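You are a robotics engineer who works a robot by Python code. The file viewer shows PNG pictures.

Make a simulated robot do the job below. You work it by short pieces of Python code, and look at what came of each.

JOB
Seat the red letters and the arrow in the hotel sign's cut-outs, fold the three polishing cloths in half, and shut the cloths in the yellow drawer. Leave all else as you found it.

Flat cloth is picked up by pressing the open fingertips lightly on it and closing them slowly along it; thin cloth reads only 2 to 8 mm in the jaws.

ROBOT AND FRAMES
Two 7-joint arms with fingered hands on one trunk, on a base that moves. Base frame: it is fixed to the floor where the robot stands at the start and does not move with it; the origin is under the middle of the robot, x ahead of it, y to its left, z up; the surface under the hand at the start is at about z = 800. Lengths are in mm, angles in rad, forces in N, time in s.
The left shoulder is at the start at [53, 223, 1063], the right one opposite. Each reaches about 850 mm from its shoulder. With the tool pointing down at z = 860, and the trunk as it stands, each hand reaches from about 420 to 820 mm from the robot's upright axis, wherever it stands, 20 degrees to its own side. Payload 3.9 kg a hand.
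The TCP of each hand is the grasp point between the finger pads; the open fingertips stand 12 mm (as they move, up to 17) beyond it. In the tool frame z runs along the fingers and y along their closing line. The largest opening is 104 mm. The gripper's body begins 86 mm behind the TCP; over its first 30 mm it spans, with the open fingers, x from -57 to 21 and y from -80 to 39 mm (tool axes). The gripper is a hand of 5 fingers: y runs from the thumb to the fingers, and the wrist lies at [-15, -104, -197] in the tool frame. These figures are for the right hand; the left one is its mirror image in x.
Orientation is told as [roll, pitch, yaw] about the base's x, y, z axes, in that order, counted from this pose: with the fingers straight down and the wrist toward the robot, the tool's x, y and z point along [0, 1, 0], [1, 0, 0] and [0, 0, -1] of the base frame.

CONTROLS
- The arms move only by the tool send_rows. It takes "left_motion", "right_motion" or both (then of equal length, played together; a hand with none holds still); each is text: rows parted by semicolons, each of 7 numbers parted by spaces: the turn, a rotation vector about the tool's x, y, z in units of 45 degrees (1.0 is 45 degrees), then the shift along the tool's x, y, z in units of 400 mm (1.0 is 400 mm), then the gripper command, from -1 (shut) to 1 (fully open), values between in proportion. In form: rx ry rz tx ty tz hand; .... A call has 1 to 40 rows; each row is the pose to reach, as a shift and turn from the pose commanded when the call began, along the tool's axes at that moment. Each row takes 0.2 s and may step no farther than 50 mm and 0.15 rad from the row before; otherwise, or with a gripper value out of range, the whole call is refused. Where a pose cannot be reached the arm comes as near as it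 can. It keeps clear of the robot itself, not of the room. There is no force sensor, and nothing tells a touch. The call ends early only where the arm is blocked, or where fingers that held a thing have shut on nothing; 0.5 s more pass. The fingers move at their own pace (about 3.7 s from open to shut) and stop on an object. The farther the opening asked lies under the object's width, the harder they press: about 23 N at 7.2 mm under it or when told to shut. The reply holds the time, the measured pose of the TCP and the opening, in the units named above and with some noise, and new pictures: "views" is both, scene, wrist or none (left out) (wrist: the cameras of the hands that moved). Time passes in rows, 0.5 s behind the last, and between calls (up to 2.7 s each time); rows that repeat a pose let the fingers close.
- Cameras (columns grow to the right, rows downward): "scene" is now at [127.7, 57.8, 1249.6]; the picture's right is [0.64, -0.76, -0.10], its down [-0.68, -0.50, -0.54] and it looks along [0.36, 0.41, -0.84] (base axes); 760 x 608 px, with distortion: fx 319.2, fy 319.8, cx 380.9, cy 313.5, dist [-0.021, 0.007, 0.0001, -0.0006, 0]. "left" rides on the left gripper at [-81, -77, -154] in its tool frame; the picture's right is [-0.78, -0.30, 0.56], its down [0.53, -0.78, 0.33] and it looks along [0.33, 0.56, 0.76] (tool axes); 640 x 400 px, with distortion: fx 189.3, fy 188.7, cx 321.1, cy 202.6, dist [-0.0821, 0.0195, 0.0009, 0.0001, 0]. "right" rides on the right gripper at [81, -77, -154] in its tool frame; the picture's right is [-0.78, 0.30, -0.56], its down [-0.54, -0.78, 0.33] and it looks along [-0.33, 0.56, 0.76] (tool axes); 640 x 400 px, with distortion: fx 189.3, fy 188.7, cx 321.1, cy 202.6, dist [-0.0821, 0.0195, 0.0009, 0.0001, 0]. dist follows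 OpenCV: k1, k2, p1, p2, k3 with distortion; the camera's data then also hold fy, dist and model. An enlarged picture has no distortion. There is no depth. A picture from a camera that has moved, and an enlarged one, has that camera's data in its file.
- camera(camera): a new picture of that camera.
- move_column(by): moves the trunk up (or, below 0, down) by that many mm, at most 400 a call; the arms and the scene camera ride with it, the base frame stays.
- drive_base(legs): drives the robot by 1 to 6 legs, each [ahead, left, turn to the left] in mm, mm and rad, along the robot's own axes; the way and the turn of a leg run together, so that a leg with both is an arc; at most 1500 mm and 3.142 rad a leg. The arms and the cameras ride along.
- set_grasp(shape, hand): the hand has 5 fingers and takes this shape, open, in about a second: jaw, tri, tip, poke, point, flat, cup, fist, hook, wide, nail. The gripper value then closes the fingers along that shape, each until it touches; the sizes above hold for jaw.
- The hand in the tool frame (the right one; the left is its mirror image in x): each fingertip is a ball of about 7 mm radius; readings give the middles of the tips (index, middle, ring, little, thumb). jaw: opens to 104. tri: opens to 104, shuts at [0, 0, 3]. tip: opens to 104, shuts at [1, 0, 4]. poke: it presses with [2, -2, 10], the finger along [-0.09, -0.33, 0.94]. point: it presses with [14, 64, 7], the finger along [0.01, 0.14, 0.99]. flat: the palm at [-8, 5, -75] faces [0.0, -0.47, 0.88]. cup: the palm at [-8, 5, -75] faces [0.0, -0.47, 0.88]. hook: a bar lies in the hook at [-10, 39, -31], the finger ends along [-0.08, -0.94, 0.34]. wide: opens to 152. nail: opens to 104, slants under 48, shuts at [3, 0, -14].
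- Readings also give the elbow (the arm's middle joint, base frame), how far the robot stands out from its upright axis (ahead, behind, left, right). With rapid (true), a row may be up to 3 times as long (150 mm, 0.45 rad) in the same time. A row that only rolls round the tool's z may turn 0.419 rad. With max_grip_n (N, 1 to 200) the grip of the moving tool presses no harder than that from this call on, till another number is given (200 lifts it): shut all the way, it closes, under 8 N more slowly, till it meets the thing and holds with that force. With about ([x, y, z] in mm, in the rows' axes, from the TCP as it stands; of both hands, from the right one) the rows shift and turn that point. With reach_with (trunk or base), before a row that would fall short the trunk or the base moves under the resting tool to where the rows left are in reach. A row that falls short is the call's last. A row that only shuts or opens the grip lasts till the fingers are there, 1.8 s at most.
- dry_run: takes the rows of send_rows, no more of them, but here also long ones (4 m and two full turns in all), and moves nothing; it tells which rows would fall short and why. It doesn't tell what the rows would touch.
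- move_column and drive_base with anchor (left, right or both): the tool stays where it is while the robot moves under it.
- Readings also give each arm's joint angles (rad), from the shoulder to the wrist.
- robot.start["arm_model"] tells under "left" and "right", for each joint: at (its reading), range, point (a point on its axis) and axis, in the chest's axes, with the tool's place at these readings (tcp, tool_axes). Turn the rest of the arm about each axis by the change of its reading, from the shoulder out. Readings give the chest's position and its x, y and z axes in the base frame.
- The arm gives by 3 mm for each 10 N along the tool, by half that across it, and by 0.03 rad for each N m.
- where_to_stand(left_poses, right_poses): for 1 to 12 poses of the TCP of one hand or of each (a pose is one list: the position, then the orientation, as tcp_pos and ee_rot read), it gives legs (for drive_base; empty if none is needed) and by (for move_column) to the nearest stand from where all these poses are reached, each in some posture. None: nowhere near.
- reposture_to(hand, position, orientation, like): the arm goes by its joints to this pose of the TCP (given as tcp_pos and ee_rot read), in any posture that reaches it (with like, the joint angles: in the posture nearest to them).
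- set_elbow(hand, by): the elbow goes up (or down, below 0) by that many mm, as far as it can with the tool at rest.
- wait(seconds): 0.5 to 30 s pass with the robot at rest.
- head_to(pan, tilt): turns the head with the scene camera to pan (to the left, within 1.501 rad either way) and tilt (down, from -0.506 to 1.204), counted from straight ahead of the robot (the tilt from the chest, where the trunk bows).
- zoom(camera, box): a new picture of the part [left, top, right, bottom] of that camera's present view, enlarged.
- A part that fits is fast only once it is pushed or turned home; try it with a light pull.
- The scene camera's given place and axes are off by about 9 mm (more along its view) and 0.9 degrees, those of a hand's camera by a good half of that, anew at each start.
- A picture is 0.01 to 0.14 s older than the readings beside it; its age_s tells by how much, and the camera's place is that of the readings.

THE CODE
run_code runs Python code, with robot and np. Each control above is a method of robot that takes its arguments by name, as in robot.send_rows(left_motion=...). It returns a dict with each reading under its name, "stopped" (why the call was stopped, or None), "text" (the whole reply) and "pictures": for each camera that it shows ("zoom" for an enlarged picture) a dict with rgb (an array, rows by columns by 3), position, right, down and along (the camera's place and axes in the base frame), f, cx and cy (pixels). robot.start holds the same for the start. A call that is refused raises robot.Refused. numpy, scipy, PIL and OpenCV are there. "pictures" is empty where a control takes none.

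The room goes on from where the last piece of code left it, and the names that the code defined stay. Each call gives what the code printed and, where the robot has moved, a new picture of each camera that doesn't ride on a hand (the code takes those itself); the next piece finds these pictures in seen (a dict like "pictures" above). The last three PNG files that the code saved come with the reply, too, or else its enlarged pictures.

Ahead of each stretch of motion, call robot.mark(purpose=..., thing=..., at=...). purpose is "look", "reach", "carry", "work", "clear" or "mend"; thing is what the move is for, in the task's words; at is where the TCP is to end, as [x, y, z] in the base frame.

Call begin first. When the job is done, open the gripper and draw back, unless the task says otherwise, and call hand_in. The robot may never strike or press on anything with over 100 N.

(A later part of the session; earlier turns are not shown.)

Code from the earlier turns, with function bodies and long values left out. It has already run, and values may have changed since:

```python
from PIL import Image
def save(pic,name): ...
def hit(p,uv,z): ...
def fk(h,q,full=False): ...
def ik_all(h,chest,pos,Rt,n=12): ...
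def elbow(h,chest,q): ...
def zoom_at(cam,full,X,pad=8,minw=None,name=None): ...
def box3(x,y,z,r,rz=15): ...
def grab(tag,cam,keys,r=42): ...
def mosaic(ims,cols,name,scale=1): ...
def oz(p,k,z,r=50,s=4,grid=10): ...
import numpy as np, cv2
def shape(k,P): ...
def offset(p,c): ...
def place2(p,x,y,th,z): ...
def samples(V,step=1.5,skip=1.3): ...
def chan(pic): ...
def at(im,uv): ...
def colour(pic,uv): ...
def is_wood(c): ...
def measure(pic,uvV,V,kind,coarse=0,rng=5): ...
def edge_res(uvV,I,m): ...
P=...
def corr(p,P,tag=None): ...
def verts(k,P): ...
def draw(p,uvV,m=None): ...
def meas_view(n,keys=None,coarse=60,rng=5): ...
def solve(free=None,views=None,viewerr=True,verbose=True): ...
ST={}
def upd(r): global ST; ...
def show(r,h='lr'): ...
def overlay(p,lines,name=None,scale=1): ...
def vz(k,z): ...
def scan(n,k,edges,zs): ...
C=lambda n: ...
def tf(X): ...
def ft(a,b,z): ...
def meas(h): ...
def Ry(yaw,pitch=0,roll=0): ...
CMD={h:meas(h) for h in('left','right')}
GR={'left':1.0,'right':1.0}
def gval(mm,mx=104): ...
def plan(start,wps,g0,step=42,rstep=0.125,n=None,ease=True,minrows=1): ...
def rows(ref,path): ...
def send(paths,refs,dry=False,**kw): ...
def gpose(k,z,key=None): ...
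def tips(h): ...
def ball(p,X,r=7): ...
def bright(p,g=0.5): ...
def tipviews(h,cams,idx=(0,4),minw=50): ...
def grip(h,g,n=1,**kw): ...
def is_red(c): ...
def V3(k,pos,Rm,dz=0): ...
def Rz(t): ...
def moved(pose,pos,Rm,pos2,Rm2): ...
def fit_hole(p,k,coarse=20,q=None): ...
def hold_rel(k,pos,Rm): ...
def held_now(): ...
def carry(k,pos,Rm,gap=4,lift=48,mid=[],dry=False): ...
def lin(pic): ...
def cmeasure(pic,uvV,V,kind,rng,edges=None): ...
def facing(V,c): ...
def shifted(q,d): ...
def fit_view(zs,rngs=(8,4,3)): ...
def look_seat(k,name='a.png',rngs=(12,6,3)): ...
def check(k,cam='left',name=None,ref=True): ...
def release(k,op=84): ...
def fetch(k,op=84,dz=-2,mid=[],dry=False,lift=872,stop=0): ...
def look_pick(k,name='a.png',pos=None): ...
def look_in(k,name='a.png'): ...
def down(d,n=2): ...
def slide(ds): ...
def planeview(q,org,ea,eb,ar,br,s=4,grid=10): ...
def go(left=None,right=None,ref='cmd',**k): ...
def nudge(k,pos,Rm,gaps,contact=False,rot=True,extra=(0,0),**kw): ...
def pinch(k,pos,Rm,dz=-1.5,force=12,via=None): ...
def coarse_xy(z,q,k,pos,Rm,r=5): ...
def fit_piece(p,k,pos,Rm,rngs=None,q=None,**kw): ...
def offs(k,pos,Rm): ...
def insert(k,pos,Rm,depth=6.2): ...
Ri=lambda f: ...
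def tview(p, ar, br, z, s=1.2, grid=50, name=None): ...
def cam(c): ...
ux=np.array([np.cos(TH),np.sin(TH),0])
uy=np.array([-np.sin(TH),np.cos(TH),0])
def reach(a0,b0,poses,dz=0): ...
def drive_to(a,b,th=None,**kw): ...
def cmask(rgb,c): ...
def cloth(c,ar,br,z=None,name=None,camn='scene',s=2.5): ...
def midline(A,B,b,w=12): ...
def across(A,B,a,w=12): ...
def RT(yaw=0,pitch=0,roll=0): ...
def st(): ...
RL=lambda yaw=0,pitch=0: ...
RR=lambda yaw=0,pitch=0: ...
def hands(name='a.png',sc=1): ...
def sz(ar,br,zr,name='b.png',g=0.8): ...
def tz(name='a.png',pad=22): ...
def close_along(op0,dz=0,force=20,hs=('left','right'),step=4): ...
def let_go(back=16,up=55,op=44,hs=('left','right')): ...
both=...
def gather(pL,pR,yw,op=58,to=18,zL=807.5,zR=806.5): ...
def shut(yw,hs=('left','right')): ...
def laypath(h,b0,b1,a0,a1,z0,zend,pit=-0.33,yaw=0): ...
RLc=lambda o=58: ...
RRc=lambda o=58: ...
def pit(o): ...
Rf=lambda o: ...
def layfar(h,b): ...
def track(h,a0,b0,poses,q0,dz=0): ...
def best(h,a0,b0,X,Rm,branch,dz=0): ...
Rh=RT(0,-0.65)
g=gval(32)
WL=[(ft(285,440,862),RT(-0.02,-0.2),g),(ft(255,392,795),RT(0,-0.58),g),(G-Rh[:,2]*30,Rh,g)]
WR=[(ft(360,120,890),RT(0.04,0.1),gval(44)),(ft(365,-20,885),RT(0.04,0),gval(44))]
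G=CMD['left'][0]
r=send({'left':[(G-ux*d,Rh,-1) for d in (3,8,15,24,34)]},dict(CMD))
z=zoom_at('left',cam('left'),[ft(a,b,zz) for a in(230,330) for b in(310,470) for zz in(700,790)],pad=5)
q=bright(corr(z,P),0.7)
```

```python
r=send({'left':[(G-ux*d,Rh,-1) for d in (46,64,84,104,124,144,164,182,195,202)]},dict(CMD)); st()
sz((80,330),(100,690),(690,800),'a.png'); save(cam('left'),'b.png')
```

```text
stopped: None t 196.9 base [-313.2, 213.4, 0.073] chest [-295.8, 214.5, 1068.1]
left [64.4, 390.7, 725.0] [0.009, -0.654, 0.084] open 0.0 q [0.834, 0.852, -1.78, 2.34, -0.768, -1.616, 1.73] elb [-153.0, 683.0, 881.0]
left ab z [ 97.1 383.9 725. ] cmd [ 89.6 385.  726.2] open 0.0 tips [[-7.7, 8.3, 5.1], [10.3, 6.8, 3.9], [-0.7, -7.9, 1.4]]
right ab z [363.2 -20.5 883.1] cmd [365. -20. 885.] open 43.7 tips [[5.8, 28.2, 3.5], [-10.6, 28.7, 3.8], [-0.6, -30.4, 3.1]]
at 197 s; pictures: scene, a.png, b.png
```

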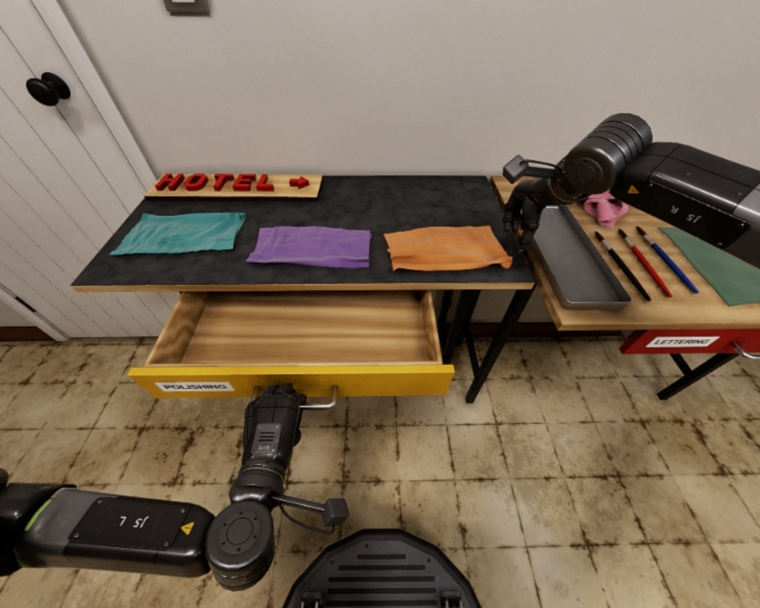

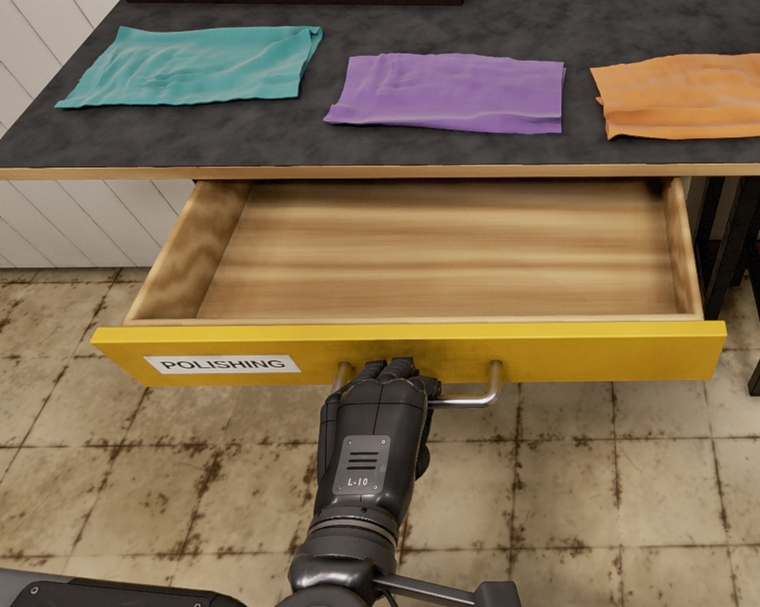

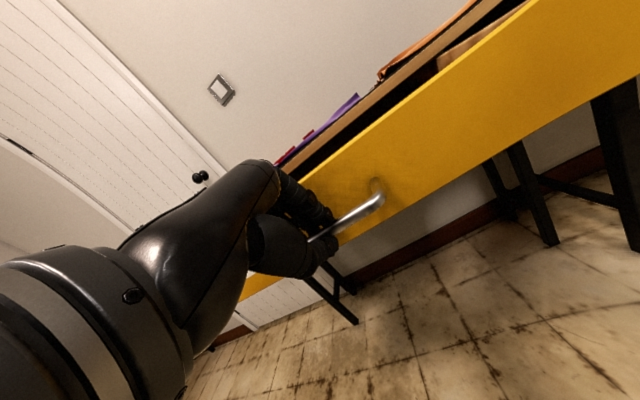

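```python
import io,contextlib
for d in np.arange(215,300,13):
    with contextlib.redirect_stdout(io.StringIO()):
        r=send({'left':[(G-ux*(d-6),Rh,-1),(G-ux*d,Rh,-1)]},dict(CMD))
    lag=tf(meas('left')[0])[0]-tf(CMD['left'][0])[0]; print(d,round(lag,1),r['left_opening'],r['stopped'])
    if lag>11 or r['stopped']: break
show(r,'l'); st()
sz((0,330),(100,690),(690,800),'a.png');
```

```text
215 7.7 0.0 None
228 7.7 0.0 None
241 7.9 0.0 None
254 7.8 0.0 None
267 7.8 0.0 None
280 7.6 0.0 None
293 7.3 0.0 None
stopped: None t 202.1 base [-313.2, 213.4, 0.073] chest [-296.4, 214.7, 1068.3]
left [-26.5, 382.8, 725.1] [0.009, -0.654, 0.084] open 0.0 q [0.572, 0.85, -1.848, 2.44, -1.086, -1.749, 1.653] elb [-205.0, 679.0, 850.0]
left ab z [  5.9 383.7 725.1] cmd [ -1.4 385.  726.2] open 0.0 tips [[-7.7, 8.3, 5.1], [10.3, 6.8, 3.9], [-0.7, -7.9, 1.4]]
right ab z [363.  -20.4 883.3] cmd [365. -20. 885.] open 43.7 tips [[5.8, 28.2, 3.5], [-10.6, 28.7, 3.8], [-0.6, -30.4, 3.1]]
at 202 s; pictures: scene, a.png
```

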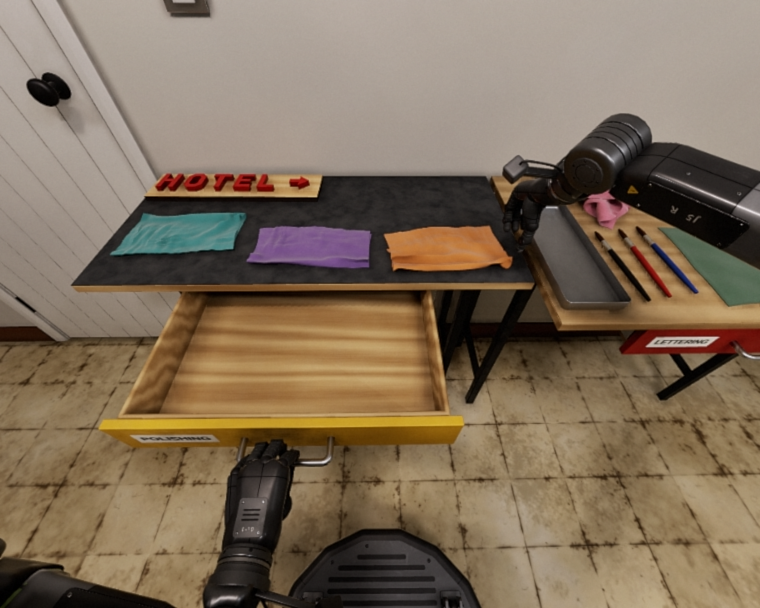

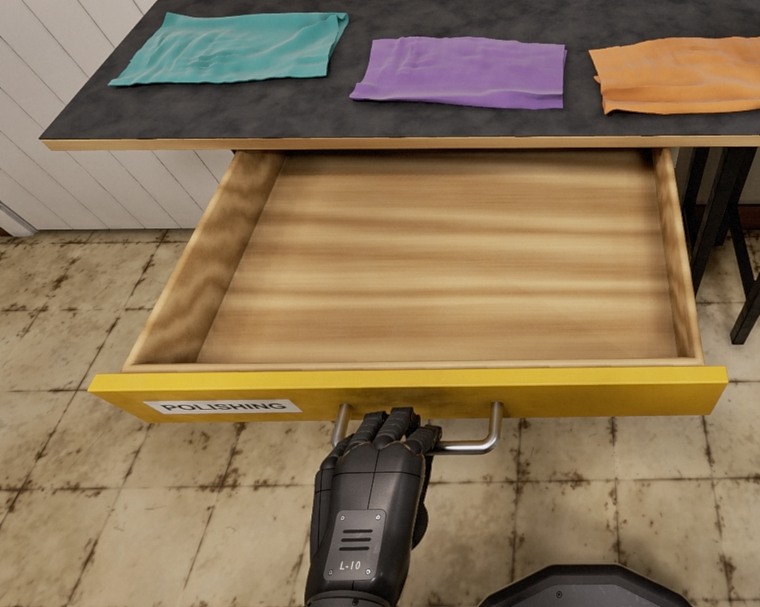

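```python
q=sz((0,330),(100,690),(690,800),'a.png')
print('yellow top corners/bottom')
for z in(770,774,778): print(z,tf(hit(q,[[88,389],[728,381],[96,373],[724,366]],z)).round().tolist())
print('wall tops')
for z in(760,766,772): print(z,tf(hit(q,[[135,364],[241,153],[692,357],[660,150]],z)).round().tolist())
print('floor')
for z in(696,702,708): print(z,tf(hit(q,[[196,362],[285,153],[678,357],[654,150]],z)).round().tolist())
A,B=cloth('orange',(330,540),(-70,245),name='b.png',s=3); A,B=cloth('purple',(330,540),(235,545),name='c.png',s=3)
```

```text
yellow top corners/bottom
770 [[45.0, 671.0, 770.0], [46.0, 111.0, 770.0], [60.0, 672.0, 770.0], [59.0, 112.0, 770.0]]
774 [[44.0, 668.0, 774.0], [44.0, 112.0, 774.0], [58.0, 669.0, 774.0], [58.0, 114.0, 774.0]]
778 [[42.0, 664.0, 778.0], [43.0, 114.0, 778.0], [56.0, 665.0, 778.0], [56.0, 115.0, 778.0]]
wall tops
760 [[72.0, 650.0, 760.0], [337.0, 653.0, 760.0], [72.0, 138.0, 760.0], [338.0, 140.0, 760.0]]
766 [[69.0, 645.0, 766.0], [331.0, 649.0, 766.0], [70.0, 139.0, 766.0], [332.0, 142.0, 766.0]]
772 [[67.0, 640.0, 772.0], [325.0, 644.0, 772.0], [67.0, 141.0, 772.0], [326.0, 143.0, 772.0]]
floor
696 [[100.0, 640.0, 696.0], [397.0, 646.0, 696.0], [99.0, 139.0, 696.0], [399.0, 135.0, 696.0]]
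702 [[97.0, 636.0, 702.0], [391.0, 641.0, 702.0], [97.0, 140.0, 702.0], [393.0, 136.0, 702.0]]
708 [[95.0, 632.0, 708.0], [386.0, 637.0, 708.0], [94.0, 141.0, 708.0], [387.0, 138.0, 708.0]]
orange {'FL': (482.0, 226.0), 'FR': (511.0, -29.0), 'NR': (367.0, -37.0), 'NL': (357.0, 210.0)} area 35467
purple {'FL': (506.0, 518.0), 'FR': (495.0, 260.0), 'NR': (367.0, 260.0), 'NL': (388.0, 521.0)} area 32172
at 202 s; pictures: a.png, b.png, c.png
```

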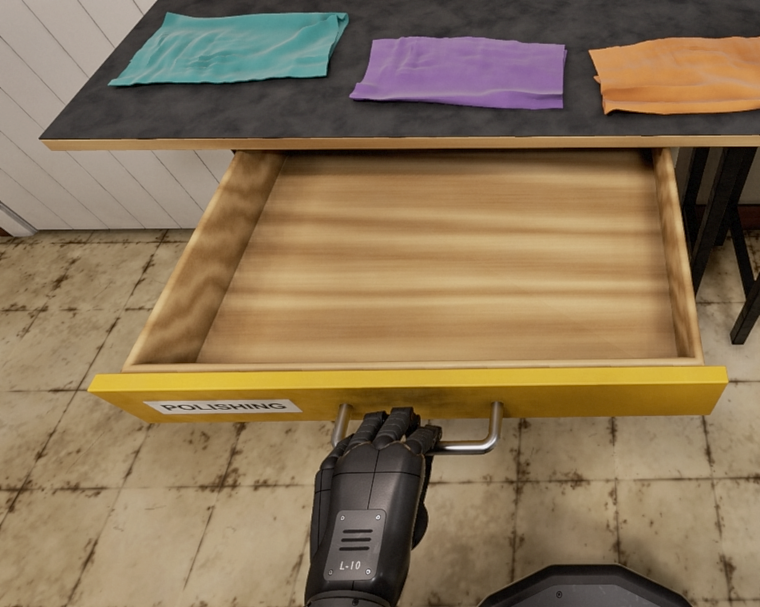

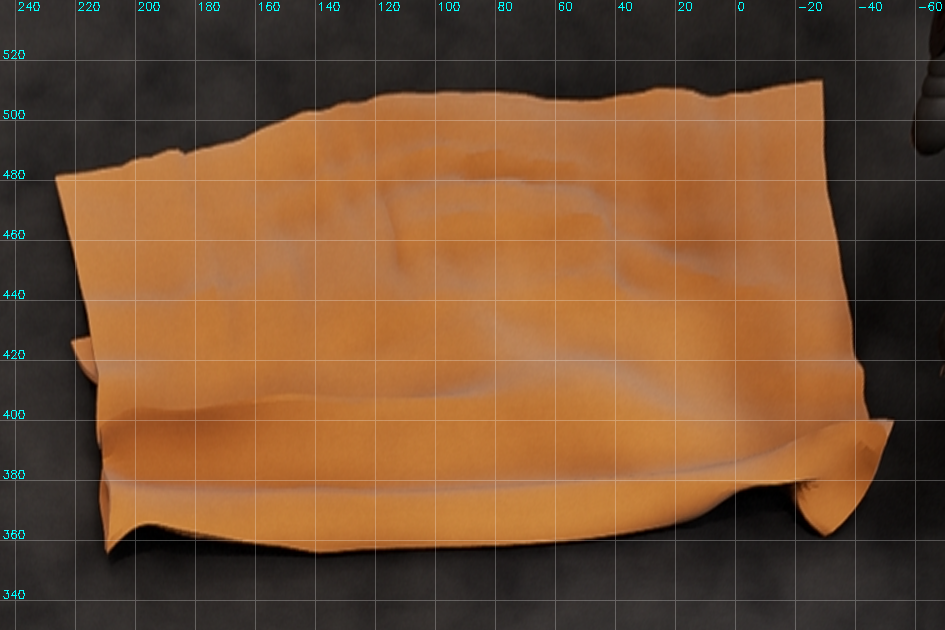

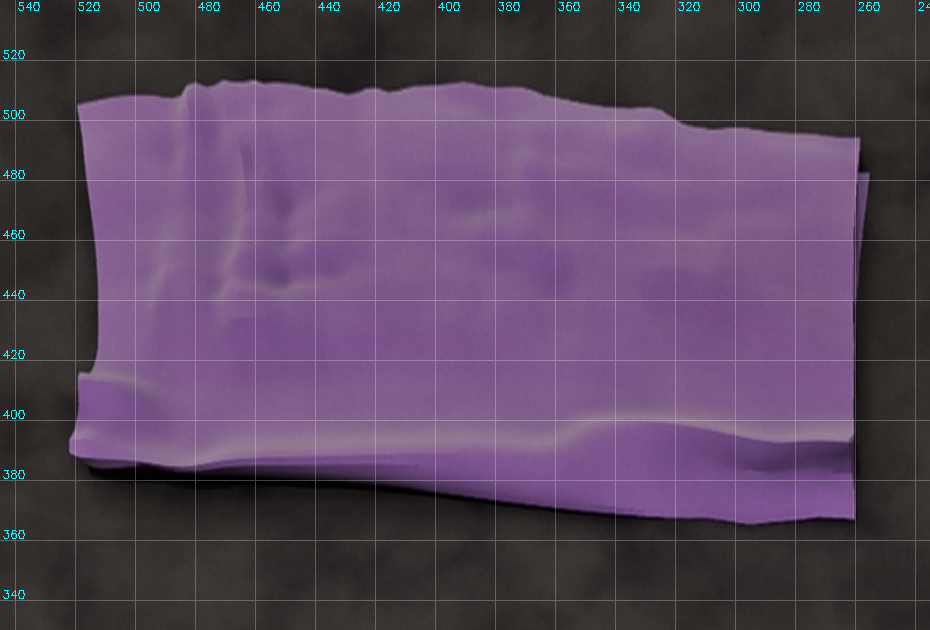

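```python
robot.mark(purpose='clear',thing='yellow drawer',at=ft(-20,385,760).round().tolist())
p0=CMD['left'][0]+ux*5
r=send({'left':[(p0,Rh,gval(20)),(p0,Rh,gval(32))]},dict(CMD))
g=gval(34)
WL=[(p0-Rh[:,2]*36,Rh,gval(32)),(ft(10,378,830),RT(0,-0.45),g),(ft(180,290,880),RT(-0.03,-0.15),g),(ft(350,202,868),RT(-0.04,-0.03),g),(ft(370,194,845),RT(-0.04,-0.03),g)]
WR=[(ft(378,-16,845),RT(0.04,-0.03),g)]
d=go(WL,WR,dry=True,step=36)
if 'every row' in d['text']:
    robot.mark(purpose='reach',thing='orange polishing cloth',at=ft(370,194,814).round().tolist())
    r=go(WL,WR,step=36); st()
    ims=[]
    for h,b in(('left',190),('left',-20),('right',190),('right',-20)):
        z=zoom_at(h,cam(h),[ft(a,bb,zz) for a in(345,440) for bb in(b-35,b+35) for zz in(800,830)],pad=4); q=bright(corr(z,P),0.8)
        ims.append(overlay(q,[(np.array([ft(a,bb,801) for a,bb in((340,b+30),(420,b+30),(420,b-30),(340,b-30))]),(0,255,0))]))
    mosaic(ims,2,'a.png')
```

```text
stopped: None t 203.4 base [-313.3, 213.4, 0.073] chest [-298.8, 213.8, 1068.4]
left [-27.7, 380.1, 727.0] [-0.005, -0.649, 0.091] open 32.8 q [0.572, 0.848, -1.843, 2.447, -1.075, -1.745, 1.655] elb [-205.0, 678.0, 850.0]
left hand would fall short: row 2, 3, 4, 5, 6, 7, 8, 9, 10, 11, 12, 13, 14 (row 2: joint 4 at its end (1 is at the shoulder); short by 33.0 mm and 0.035 rad; another posture of the arm reaches the last pose; with reach_with the robot looks for a place from which the rows are in reach)
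left fingertips at the last pose, as now bent (base frame): [[378.0, 219.0, 843.0], [377.0, 235.0, 843.0], [376.0, 252.0, 846.0], [377.0, 267.0, 859.0], [330.0, 221.0, 843.0]]
right fingertips at the last pose, as now bent (base frame): [[404.0, 24.0, 840.0], [406.0, 7.0, 840.0], [408.0, -9.0, 844.0], [411.0, -24.0, 856.0], [346.0, 11.0, 840.0]]
at 203 s; pictures: scene
```

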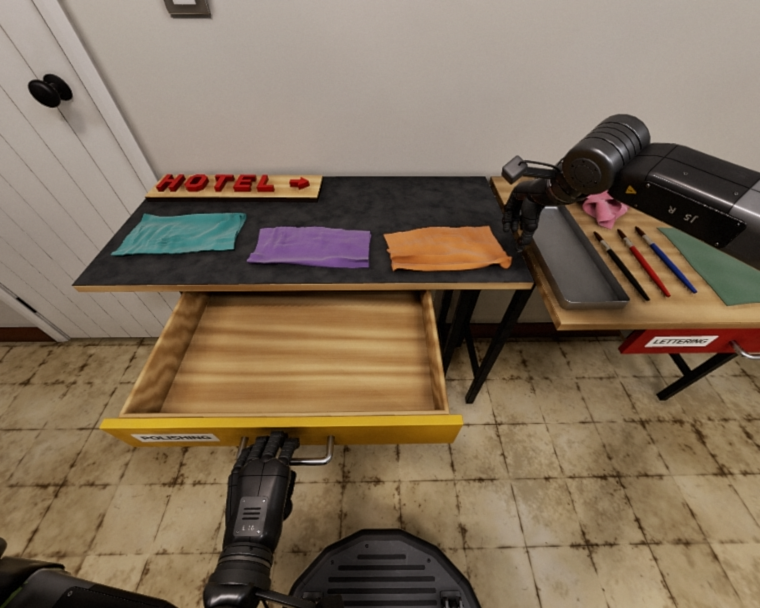

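```python
WL=[(p0-Rh[:,2]*26+[0,0,2],RT(0,-0.8),gval(32)),(ft(-4,372,790),RT(0,-0.98),g),(ft(40,355,822),RT(0,-0.92),g),(ft(130,310,850),RT(-0.01,-0.6),g),(ft(260,240,872),RT(-0.03,-0.22),g),(ft(352,200,866),RT(-0.04,-0.05),g),(ft(370,194,845),RT(-0.04,-0.03),g)]
d=go(WL,WR,dry=True,step=36)
for p_,R_,g_ in plan(CMD['left'],WL,GR['left'],step=36)[:14]:
    pts=np.array([[0,24,4],[0,-24,4],[0,-58,-60],[15,-104,-197]])@R_.T+p_; print(tf(p_).round(),tf(pts)[:,[0,2]].round().tolist())
```

```text
left hand would fall short: row 5, 6, 7, 8, 9, 10, 11, 12, 13, 14 (row 5: the arm would meet the robot's body; short by 26.0 mm and 0.035 rad; another posture of the arm reaches the last pose; with reach_with the robot looks for a place from which the rows are in reach)
left fingertips at the last pose, as now bent (base frame): [[378.0, 219.0, 843.0], [377.0, 235.0, 843.0], [376.0, 252.0, 846.0], [377.0, 267.0, 859.0], [330.0, 221.0, 843.0]]
right fingertips at the last pose, as now bent (base frame): [[404.0, 24.0, 840.0], [406.0, 7.0, 840.0], [408.0, -9.0, 844.0], [411.0, -24.0, 856.0], [346.0, 11.0, 840.0]]
[ -7. 386. 736.] [[13.0, 749.0], [-23.0, 717.0], [-91.0, 743.0], [-216.0, 815.0]]
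[-11. 383. 759.] [[7.0, 774.0], [-24.0, 738.0], [-95.0, 754.0], [-228.0, 809.0]]
[ -5. 373. 788.] [[12.0, 806.0], [-15.0, 766.0], [-87.0, 773.0], [-226.0, 812.0]]
[ 18. 363. 810.] [[35.0, 828.0], [7.0, 789.0], [-64.0, 798.0], [-203.0, 839.0]]
[ 49. 351. 826.] [[67.0, 842.0], [38.0, 805.0], [-34.0, 818.0], [-170.0, 867.0]]
[ 80. 336. 837.] [[99.0, 851.0], [66.0, 817.0], [-4.0, 838.0], [-134.0, 901.0]]
[111. 320. 846.] [[132.0, 857.0], [94.0, 827.0], [28.0, 857.0], [-93.0, 935.0]]
[142. 304. 853.] [[164.0, 862.0], [123.0, 836.0], [61.0, 872.0], [-51.0, 964.0]]
[172. 287. 860.] [[196.0, 867.0], [153.0, 846.0], [94.0, 888.0], [-9.0, 989.0]]
[203. 270. 866.] [[227.0, 871.0], [182.0, 854.0], [127.0, 901.0], [35.0, 1012.0]]
[234. 253. 871.] [[258.0, 874.0], [212.0, 860.0], [162.0, 912.0], [80.0, 1031.0]]
[266. 237. 872.] [[290.0, 873.0], [243.0, 863.0], [197.0, 919.0], [124.0, 1043.0]]
[300. 222. 871.] [[324.0, 870.0], [277.0, 864.0], [234.0, 923.0], [171.0, 1052.0]]
[333. 207. 869.] [[357.0, 866.0], [310.0, 863.0], [271.0, 924.0], [215.0, 1057.0]]
at 203 s; pictures: scene
```

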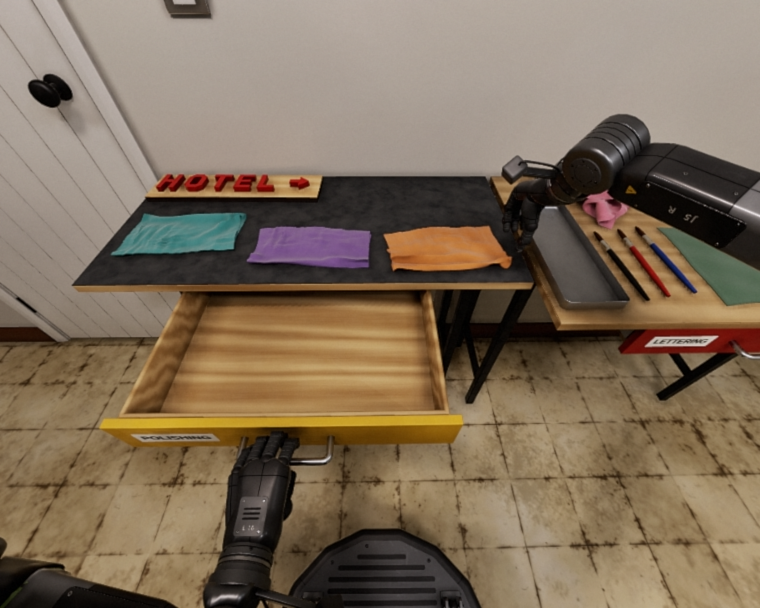

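```python
def tryW(b1,b2,p1):
    return [(p0-Rh[:,2]*26+[0,0,2],RT(0,-0.8),gval(32)),(ft(-4,b1,790),RT(0,-0.98),g),(ft(40,b1,820),RT(0,-0.98),g),(ft(140,b2,838),RT(-0.01,p1),g),(ft(270,280,866),RT(-0.03,-0.3),g),(ft(352,205,866),RT(-0.04,-0.05),g),(ft(370,194,845),RT(-0.04,-0.03),g)]
for args in((390,375,-0.8),(410,400,-0.85),(440,440,-0.85)):
    WL=tryW(*args); d=go(WL,WR,dry=True,step=36)
    if 'every row' in d['text']: break
def ends(bs,ar=(345,440),name='a.png'):
    ims=[]
    for h in('left','right'):
      for b in bs:
        z=zoom_at(h,cam(h),[ft(a,bb,zz) for a in ar for bb in(b-35,b+35) for zz in(800,830)],pad=4); q=bright(corr(z,P),0.8)
        ims.append(q['rgb'])
    mosaic(ims,2,name)
if 'every row' in d['text']:
    robot.mark(purpose='reach',thing='orange polishing cloth',at=ft(370,194,814).round().tolist())
    r=go(WL,WR,step=36); st(); ends((190,-20)); both((320,540),(-70,245))
```

```text
left hand would fall short: row 6 (row 6: joint 4 at its end (1 is at the shoulder); short by 23.0 mm and 0.035 rad; another posture of the arm reaches the last pose; with reach_with the robot looks for a place from which the rows are in reach)
left fingertips at the last pose, as now bent (base frame): [[378.0, 219.0, 843.0], [377.0, 235.0, 843.0], [376.0, 252.0, 846.0], [377.0, 267.0, 859.0], [330.0, 221.0, 843.0]]
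right fingertips at the last pose, as now bent (base frame): [[404.0, 24.0, 840.0], [406.0, 7.0, 840.0], [408.0, -9.0, 844.0], [411.0, -24.0, 856.0], [346.0, 11.0, 840.0]]
left hand would fall short: row 5, 6, 7, 8, 9, 10 (row 5: joint 4 at its end (1 is at the shoulder); short by 37.0 mm and 0.0 rad; another posture of the arm reaches the last pose; with reach_with the robot looks for a place from which the rows are in reach)
left fingertips at the last pose, as now bent (base frame): [[378.0, 219.0, 843.0], [377.0, 235.0, 843.0], [376.0, 252.0, 846.0], [377.0, 267.0, 859.0], [330.0, 221.0, 843.0]]
right fingertips at the last pose, as now bent (base frame): [[404.0, 24.0, 840.0], [406.0, 7.0, 840.0], [408.0, -9.0, 844.0], [411.0, -24.0, 856.0], [346.0, 11.0, 840.0]]
left hand would fall short: row 5, 6, 7, 8, 9, 10, 11, 12 (row 5: joint 4 at its end (1 is at the shoulder); short by 17.0 mm and 0.0 rad; another posture of the arm reaches the last pose; with reach_with the robot looks for a place from which the rows are in reach)
left fingertips at the last pose, as now bent (base frame): [[378.0, 219.0, 843.0], [377.0, 235.0, 843.0], [376.0, 252.0, 846.0], [377.0, 267.0, 859.0], [330.0, 221.0, 843.0]]
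right fingertips at the last pose, as now bent (base frame): [[404.0, 24.0, 840.0], [406.0, 7.0, 840.0], [408.0, -9.0, 844.0], [411.0, -24.0, 856.0], [346.0, 11.0, 840.0]]
at 203 s; pictures: scene
```

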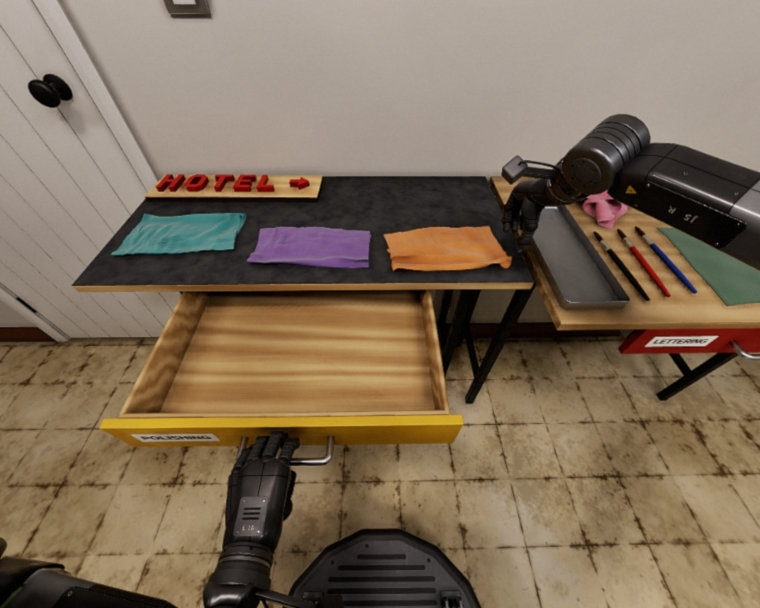

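```python
def tryW(b1,b2,p0_,p1):
    return [(p0-Rh[:,2]*26+[0,0,2],RT(0,-0.8),gval(32)),(ft(-4,b1+4,790),RT(0,p0_),g),(ft(40,b1,816),RT(0,p0_),g),(ft(140,b2,828),RT(-0.01,p1),g),(ft(275,275,862),RT(-0.03,-0.35),g),(ft(352,205,866),RT(-0.04,-0.05),g),(ft(370,194,845),RT(-0.04,-0.03),g)]
for args in((380,362,-1.03,-0.92),(375,355,-1.08,-1.0),(385,370,-1.12,-1.05)):
    WL=tryW(*args); d=go(WL,WR,dry=True,step=36)
    if 'every row' in d['text']: break
if 'every row' in d['text']:
    robot.mark(purpose='reach',thing='orange polishing cloth',at=ft(370,194,814).round().tolist())
    r=go(WL,WR,step=36); st(); ends((190,-20)); both((320,540),(-70,245))
```

```text
every row is in reach
left fingertips at the last pose, as now bent (base frame): [[378.0, 219.0, 843.0], [377.0, 235.0, 843.0], [376.0, 252.0, 846.0], [377.0, 267.0, 859.0], [330.0, 221.0, 843.0]]
right fingertips at the last pose, as now bent (base frame): [[404.0, 24.0, 840.0], [406.0, 7.0, 840.0], [408.0, -9.0, 844.0], [411.0, -24.0, 856.0], [346.0, 11.0, 840.0]]
stopped: None t 207.6 base [-313.2, 213.4, 0.073] chest [-296.9, 212.7, 1068.5]
left [353.9, 222.7, 846.6] [-0.002, -0.031, 0.047] open 35.3 q [1.391, 0.0, -1.038, 1.11, 0.492, -1.421, 0.873] elb [36.0, 445.0, 966.0]
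right [375.1, 13.9, 843.3] [0.0, -0.023, 0.117] open 34.2 q [1.695, 0.75, -1.599, 1.389, -2.016, 0.986, -2.403] elb [24.0, -195.0, 1056.0]
left ab z [371.4 192.  846.6] cmd [370. 194. 845.] open 35.3 tips [[-6.9, 24.2, 4.6], [10.8, 25.8, 3.6], [-0.2, -24.9, 3.0]]
right ab z [374.9 -17.8 843.3] cmd [378. -16. 845.] open 34.2 tips [[6.1, 23.5, 5.1], [-11.1, 24.2, 4.4], [0.4, -24.4, 2.9]]
at 208 s; pictures: scene, a.png, b.png
```

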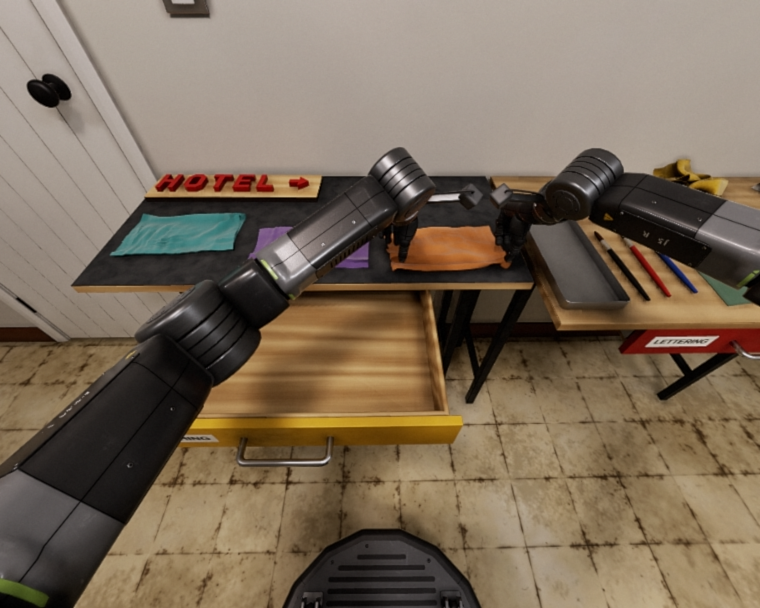

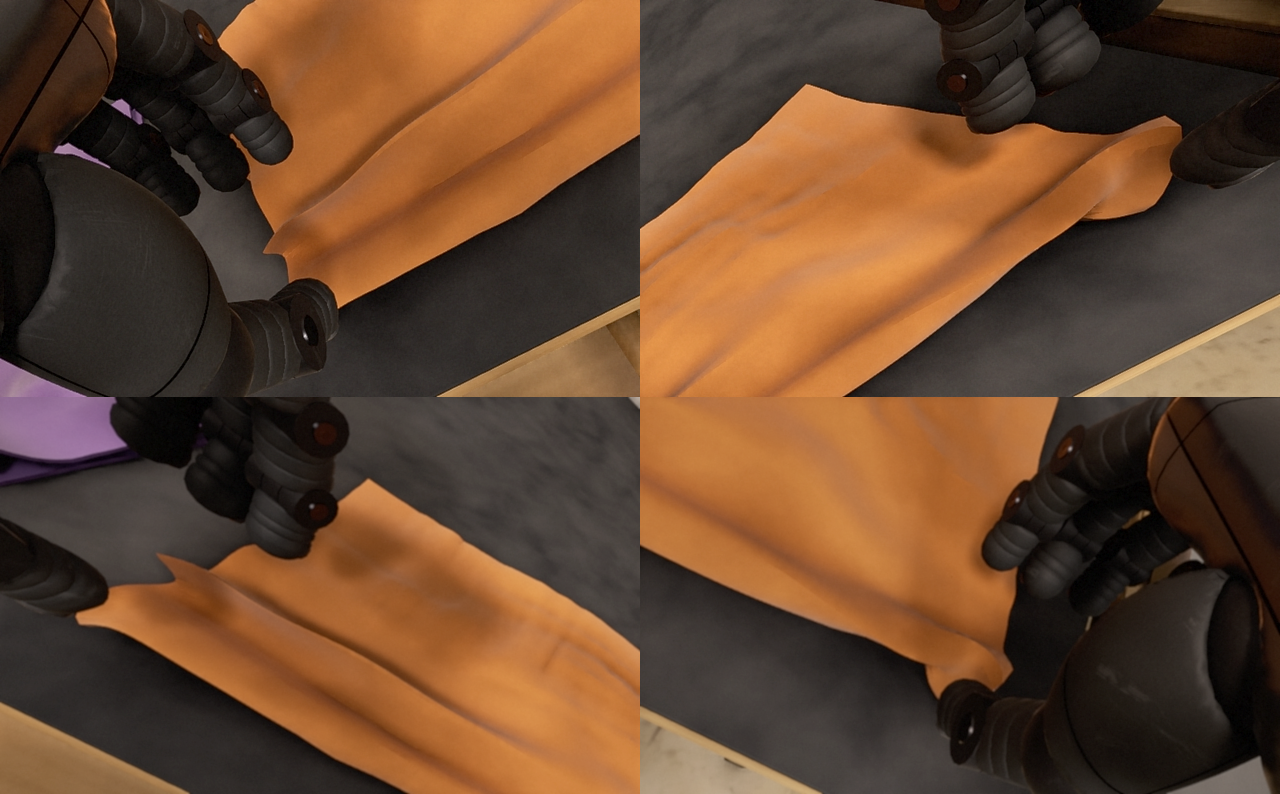

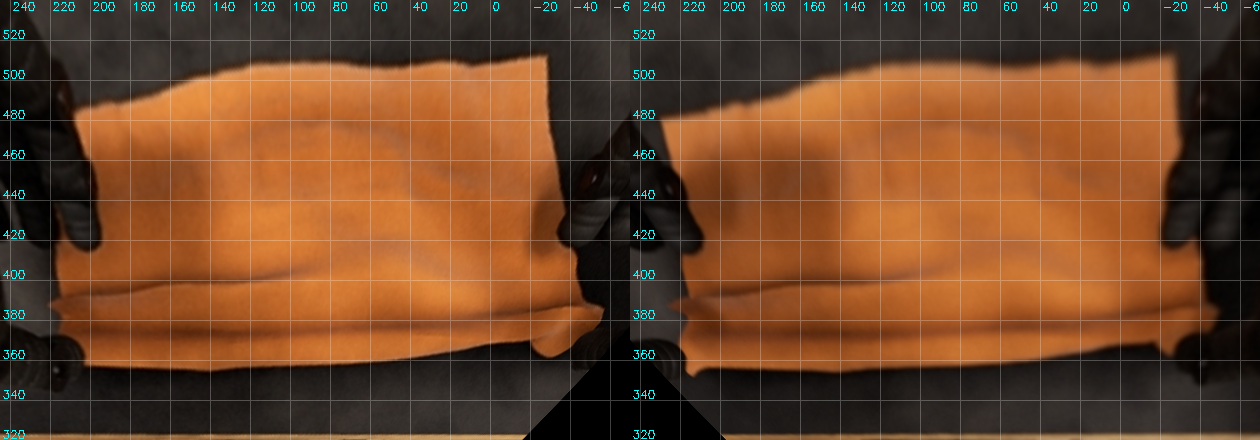

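```python
def rebase():
    for h in CMD: CMD[h]=(meas(h)[0],CMD[h][1])
rebase()
def nip(spec,p0=-0.08,p1=-0.10,to=12):
    """spec: hand -> (a,b,z,opening,yaw). down, then close along the cloth"""
    paths={}; n=max(len(np.arange(s[3]-4,to,-4)) for s in spec.values())
    for h,(a,b,z,op,yw) in spec.items():
        z0=CMD[h][0][2]; R1=RT(yw,p0); down_=[(ft(a,b,zz),R1,gval(op)) for zz in (z+(z0-z)*0.65,z+14,z+7,z+3,z)]
        ops=list(np.arange(op-4,to,-4)); ops=[op]*(n-len(ops))+ops
        paths[h]=down_+[(ft(a,b,z),RT(yw,p0+(p1-p0)*(i+1)/(n+1)),gval(o)) for i,o in enumerate(ops)]+[(ft(a,b,z+1),RT(yw,p1),-1)]
    r=send(paths,dict(CMD),max_grip_n=12); st()
    if r['stopped']:
        for h in spec: CMD[h]=meas(h)
    return r
robot.mark(purpose='work',thing='orange polishing cloth',at=ft(362,192,811).round().tolist())
r=nip({'left':(362,192,809.5,24,-0.04),'right':(377,-22,808.5,28,0.04)})
tz(pad=45); both((320,540),(-70,245))
```

```text
stopped: None t 210.1 base [-313.2, 213.4, 0.073] chest [-297.2, 212.9, 1068.1]
left [345.5, 221.3, 811.8] [-0.003, -0.101, 0.047] open 14.6 q [1.311, 0.044, -1.101, 1.21, 0.403, -1.363, 0.965] elb [27.0, 459.0, 940.0]
right [378.5, 10.2, 810.4] [0.005, -0.1, 0.119] open 15.4 q [1.62, 0.78, -1.613, 1.424, -2.155, 0.867, -2.309] elb [17.0, -203.0, 1037.0]
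left ab z [362.9 191.4 811.8] cmd [362.  192.  810.5] open 14.6 tips [[-5.7, 12.0, 1.7], [11.0, 11.9, 3.3], [-1.1, -3.0, -0.6]]
right ab z [378.  -21.8 810.4] cmd [377.  -22.  809.5] open 15.4 tips [[5.2, 12.2, 3.3], [-11.3, 13.9, 2.4], [1.4, -4.5, -0.7]]
at 210 s; pictures: scene, a.png, b.png
```

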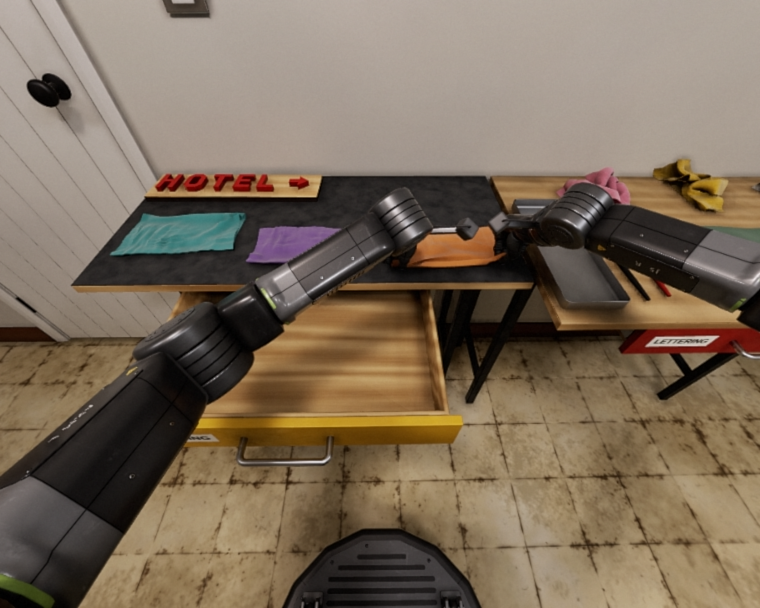

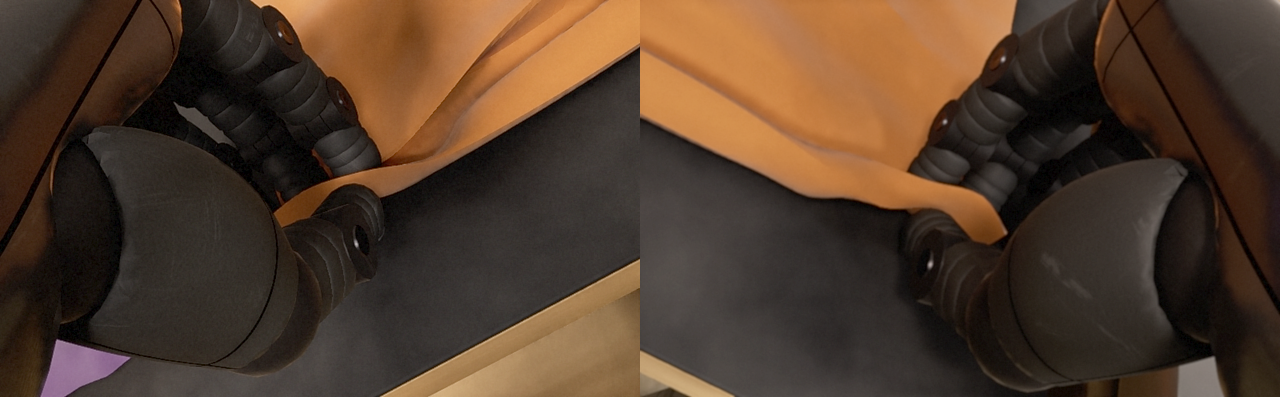

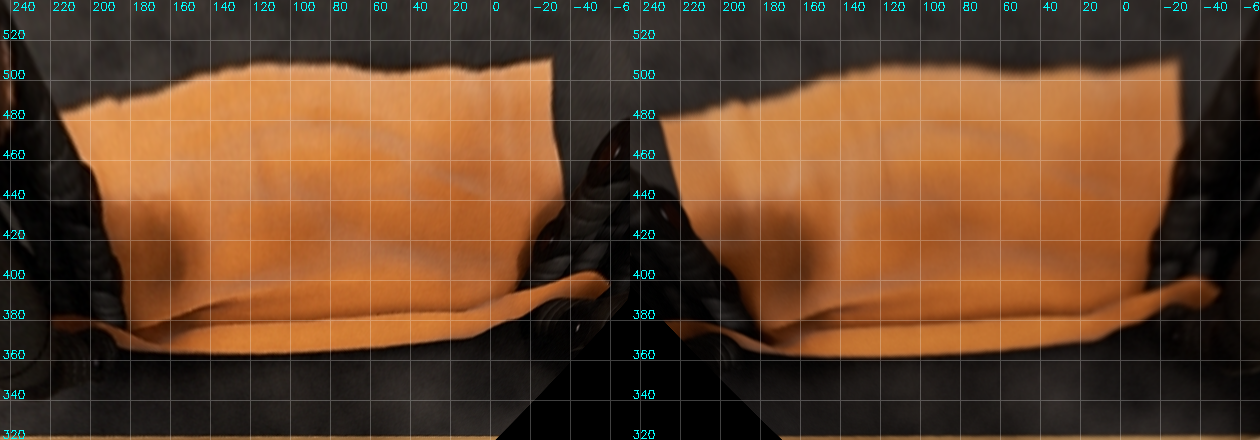

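```python
robot.mark(purpose='carry',thing='orange polishing cloth',at=ft(150,436,720).round().tolist())
Rl,Rr=RT(-0.04,-0.06),RT(0.04,-0.06)
WL=[(ft(366,192,840),CMD['left'][1],-1),(ft(378,194,915),Rl,-1),(ft(355,225,962),Rl,-1),(ft(305,330,955),Rl,-1),(ft(292,436,915),Rl,-1)]
WR=[(ft(379,-22,840),CMD['right'][1],-1),(ft(382,-23,915),Rr,-1),(ft(355,7,962),Rr,-1),(ft(305,112,955),Rr,-1),(ft(292,218,915),Rr,-1)]
d=go(WL,WR,step=24,dry=True)
if 'every row' in d['text']: r=go(WL,WR,step=24); st()
hands(); q=sz((270,320),(170,490),(760,940));
Image.fromarray(planeview(q,ft(294,0,0),-uy,np.array([0,0,-1.]),(-490,-160),(-940,-750),s=3,grid=20)).save('c.png')
```

```text
every row is in reach
left fingertips at the last pose, as now bent (base frame): [[264.0, 454.0, 911.0], [265.0, 471.0, 911.0], [262.0, 488.0, 913.0], [262.0, 503.0, 926.0], [250.0, 458.0, 914.0]]
right fingertips at the last pose, as now bent (base frame): [[286.0, 249.0, 914.0], [290.0, 234.0, 914.0], [288.0, 217.0, 916.0], [292.0, 203.0, 929.0], [270.0, 243.0, 916.0]]
stopped: None t 215.1 base [-313.2, 213.4, 0.073] chest [-297.6, 215.1, 1068.8]
left [253.4, 459.6, 913.7] [-0.004, -0.063, 0.051] open 8.4 q [1.288, 0.719, -0.84, 1.84, 0.799, -1.576, 0.78] elb [-55.0, 661.0, 968.0]
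right [274.9, 243.1, 915.6] [-0.002, -0.054, 0.117] open 7.6 q [1.852, 0.353, -1.6, 1.628, -2.122, 1.361, -1.84] elb [74.0, -77.0, 1104.0]
left ab z [291.3 436.6 913.7] cmd [292. 436. 915.] open 8.4 tips [[-5.7, 10.9, 4.5], [11.5, 8.0, 2.7], [-1.0, -3.9, -0.2]]
right ab z [294.4 219.  915.6] cmd [292. 218. 915.] open 7.6 tips [[7.2, 11.4, 4.3], [-10.6, 11.1, 3.5], [1.3, -5.6, 0.8]]
at 216 s; pictures: scene, a.png, b.png, c.png
```

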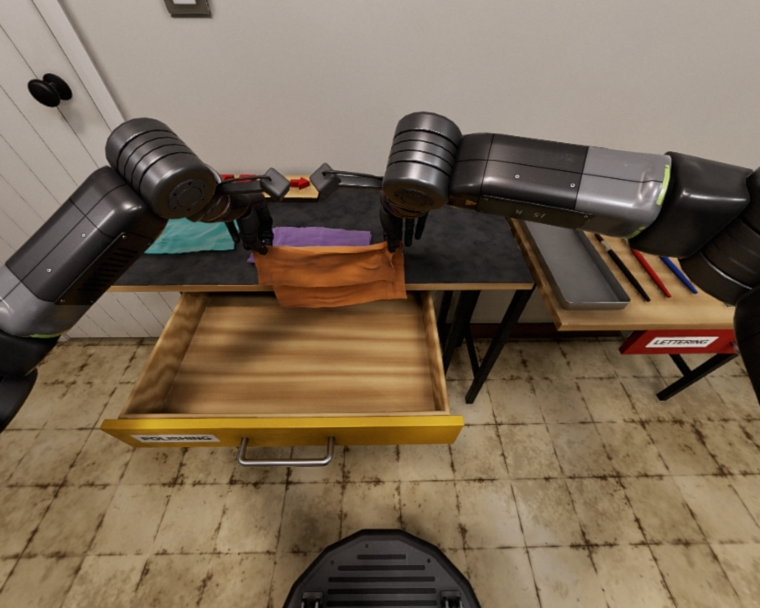

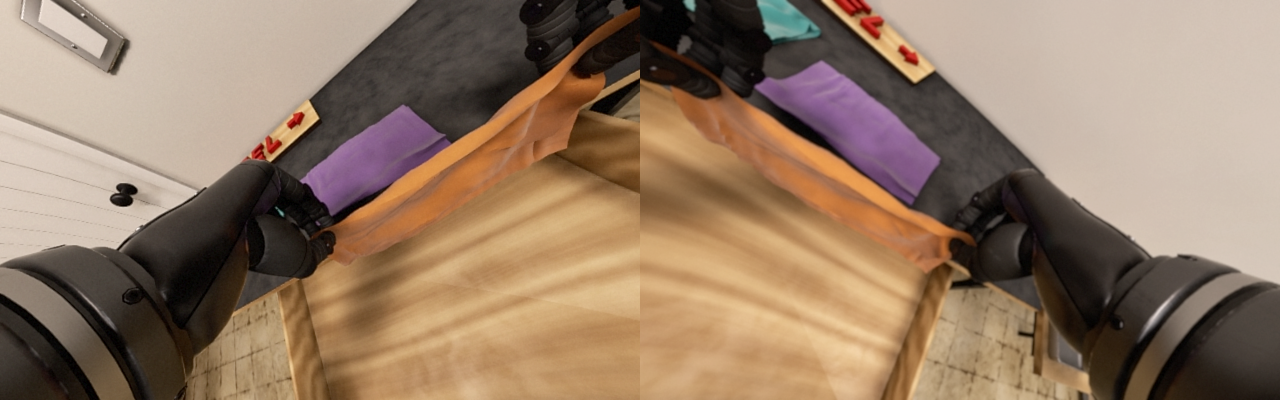

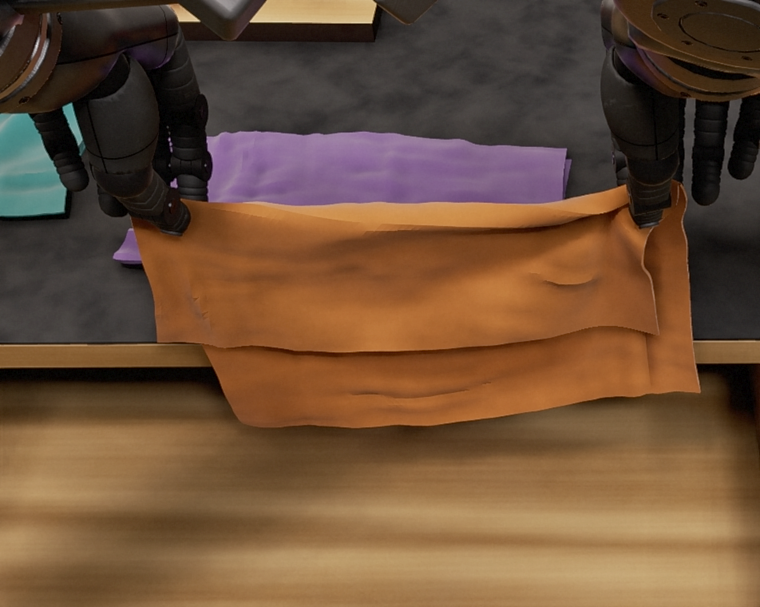

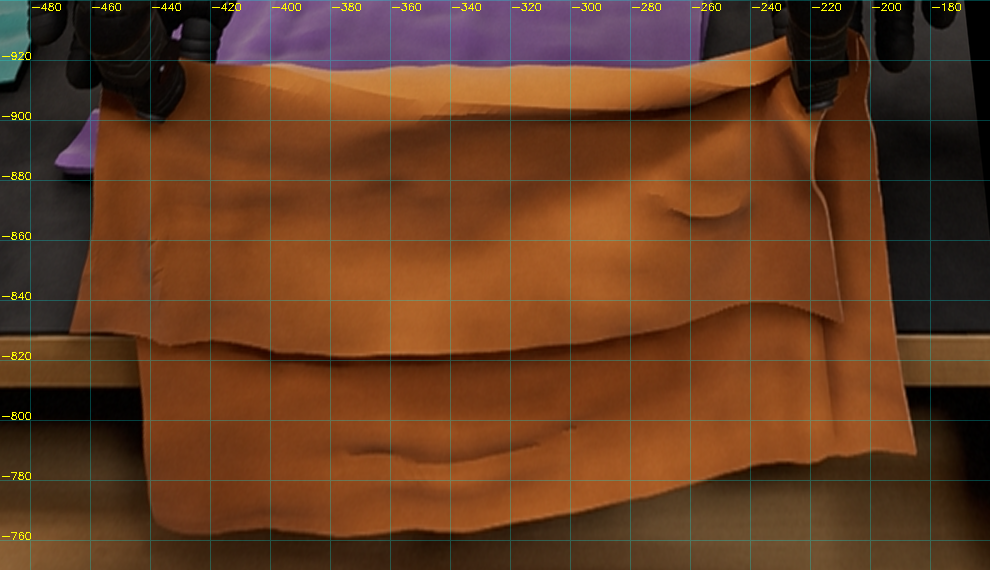

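```python
rebase()
def laydrawer(h,b,pts):
    s=-1 if h=='left' else 1
    return [(ft(a,b,z),RT(s*0.04,p_),-1) for a,z,p_ in pts]
pts=((298,858,-0.05),(288,812,-0.08),(250,772,-0.14),(205,735,-0.2),(176,721,-0.25))
WL,WR=laydrawer('left',437,pts),laydrawer('right',218,pts)
d=go(WL,WR,step=18,dry=True)
if 'every row' in d['text']:
    r=go(WL,WR,step=18); st()
    hands(); both((100,350),(170,490),z=702)
```

```text
every row is in reach
left fingertips at the last pose, as now bent (base frame): [[150.0, 443.0, 720.0], [147.0, 460.0, 720.0], [143.0, 477.0, 721.0], [141.0, 491.0, 734.0], [135.0, 448.0, 720.0]]
right fingertips at the last pose, as now bent (base frame): [[167.0, 241.0, 720.0], [169.0, 223.0, 720.0], [165.0, 206.0, 723.0], [166.0, 190.0, 735.0], [151.0, 233.0, 719.0]]
stopped: None t 219.4 base [-313.2, 213.4, 0.073] chest [-298.3, 215.2, 1067.8]
left [137.7, 448.7, 721.1] [-0.009, -0.251, 0.052] open 8.4 q [0.641, 0.948, -0.986, 2.224, 0.093, -1.197, 1.201] elb [-191.0, 703.0, 887.0]
right [155.5, 232.4, 721.8] [-0.002, -0.246, 0.117] open 7.3 q [1.497, 0.365, -1.944, 2.026, -2.859, 1.499, -1.244] elb [66.0, -82.0, 985.0]
left ab z [175.1 435.5 721.1] cmd [176. 437. 721.] open 8.4 tips [[-5.7, 10.9, 4.5], [11.5, 8.0, 2.7], [-1.0, -3.9, -0.2]]
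right ab z [174.6 218.4 721.8] cmd [176. 218. 721.] open 7.3 tips [[7.2, 11.4, 4.3], [-10.6, 11.1, 3.5], [1.1, -3.8, 1.6]]
at 219 s; pictures: scene, a.png, b.png
```

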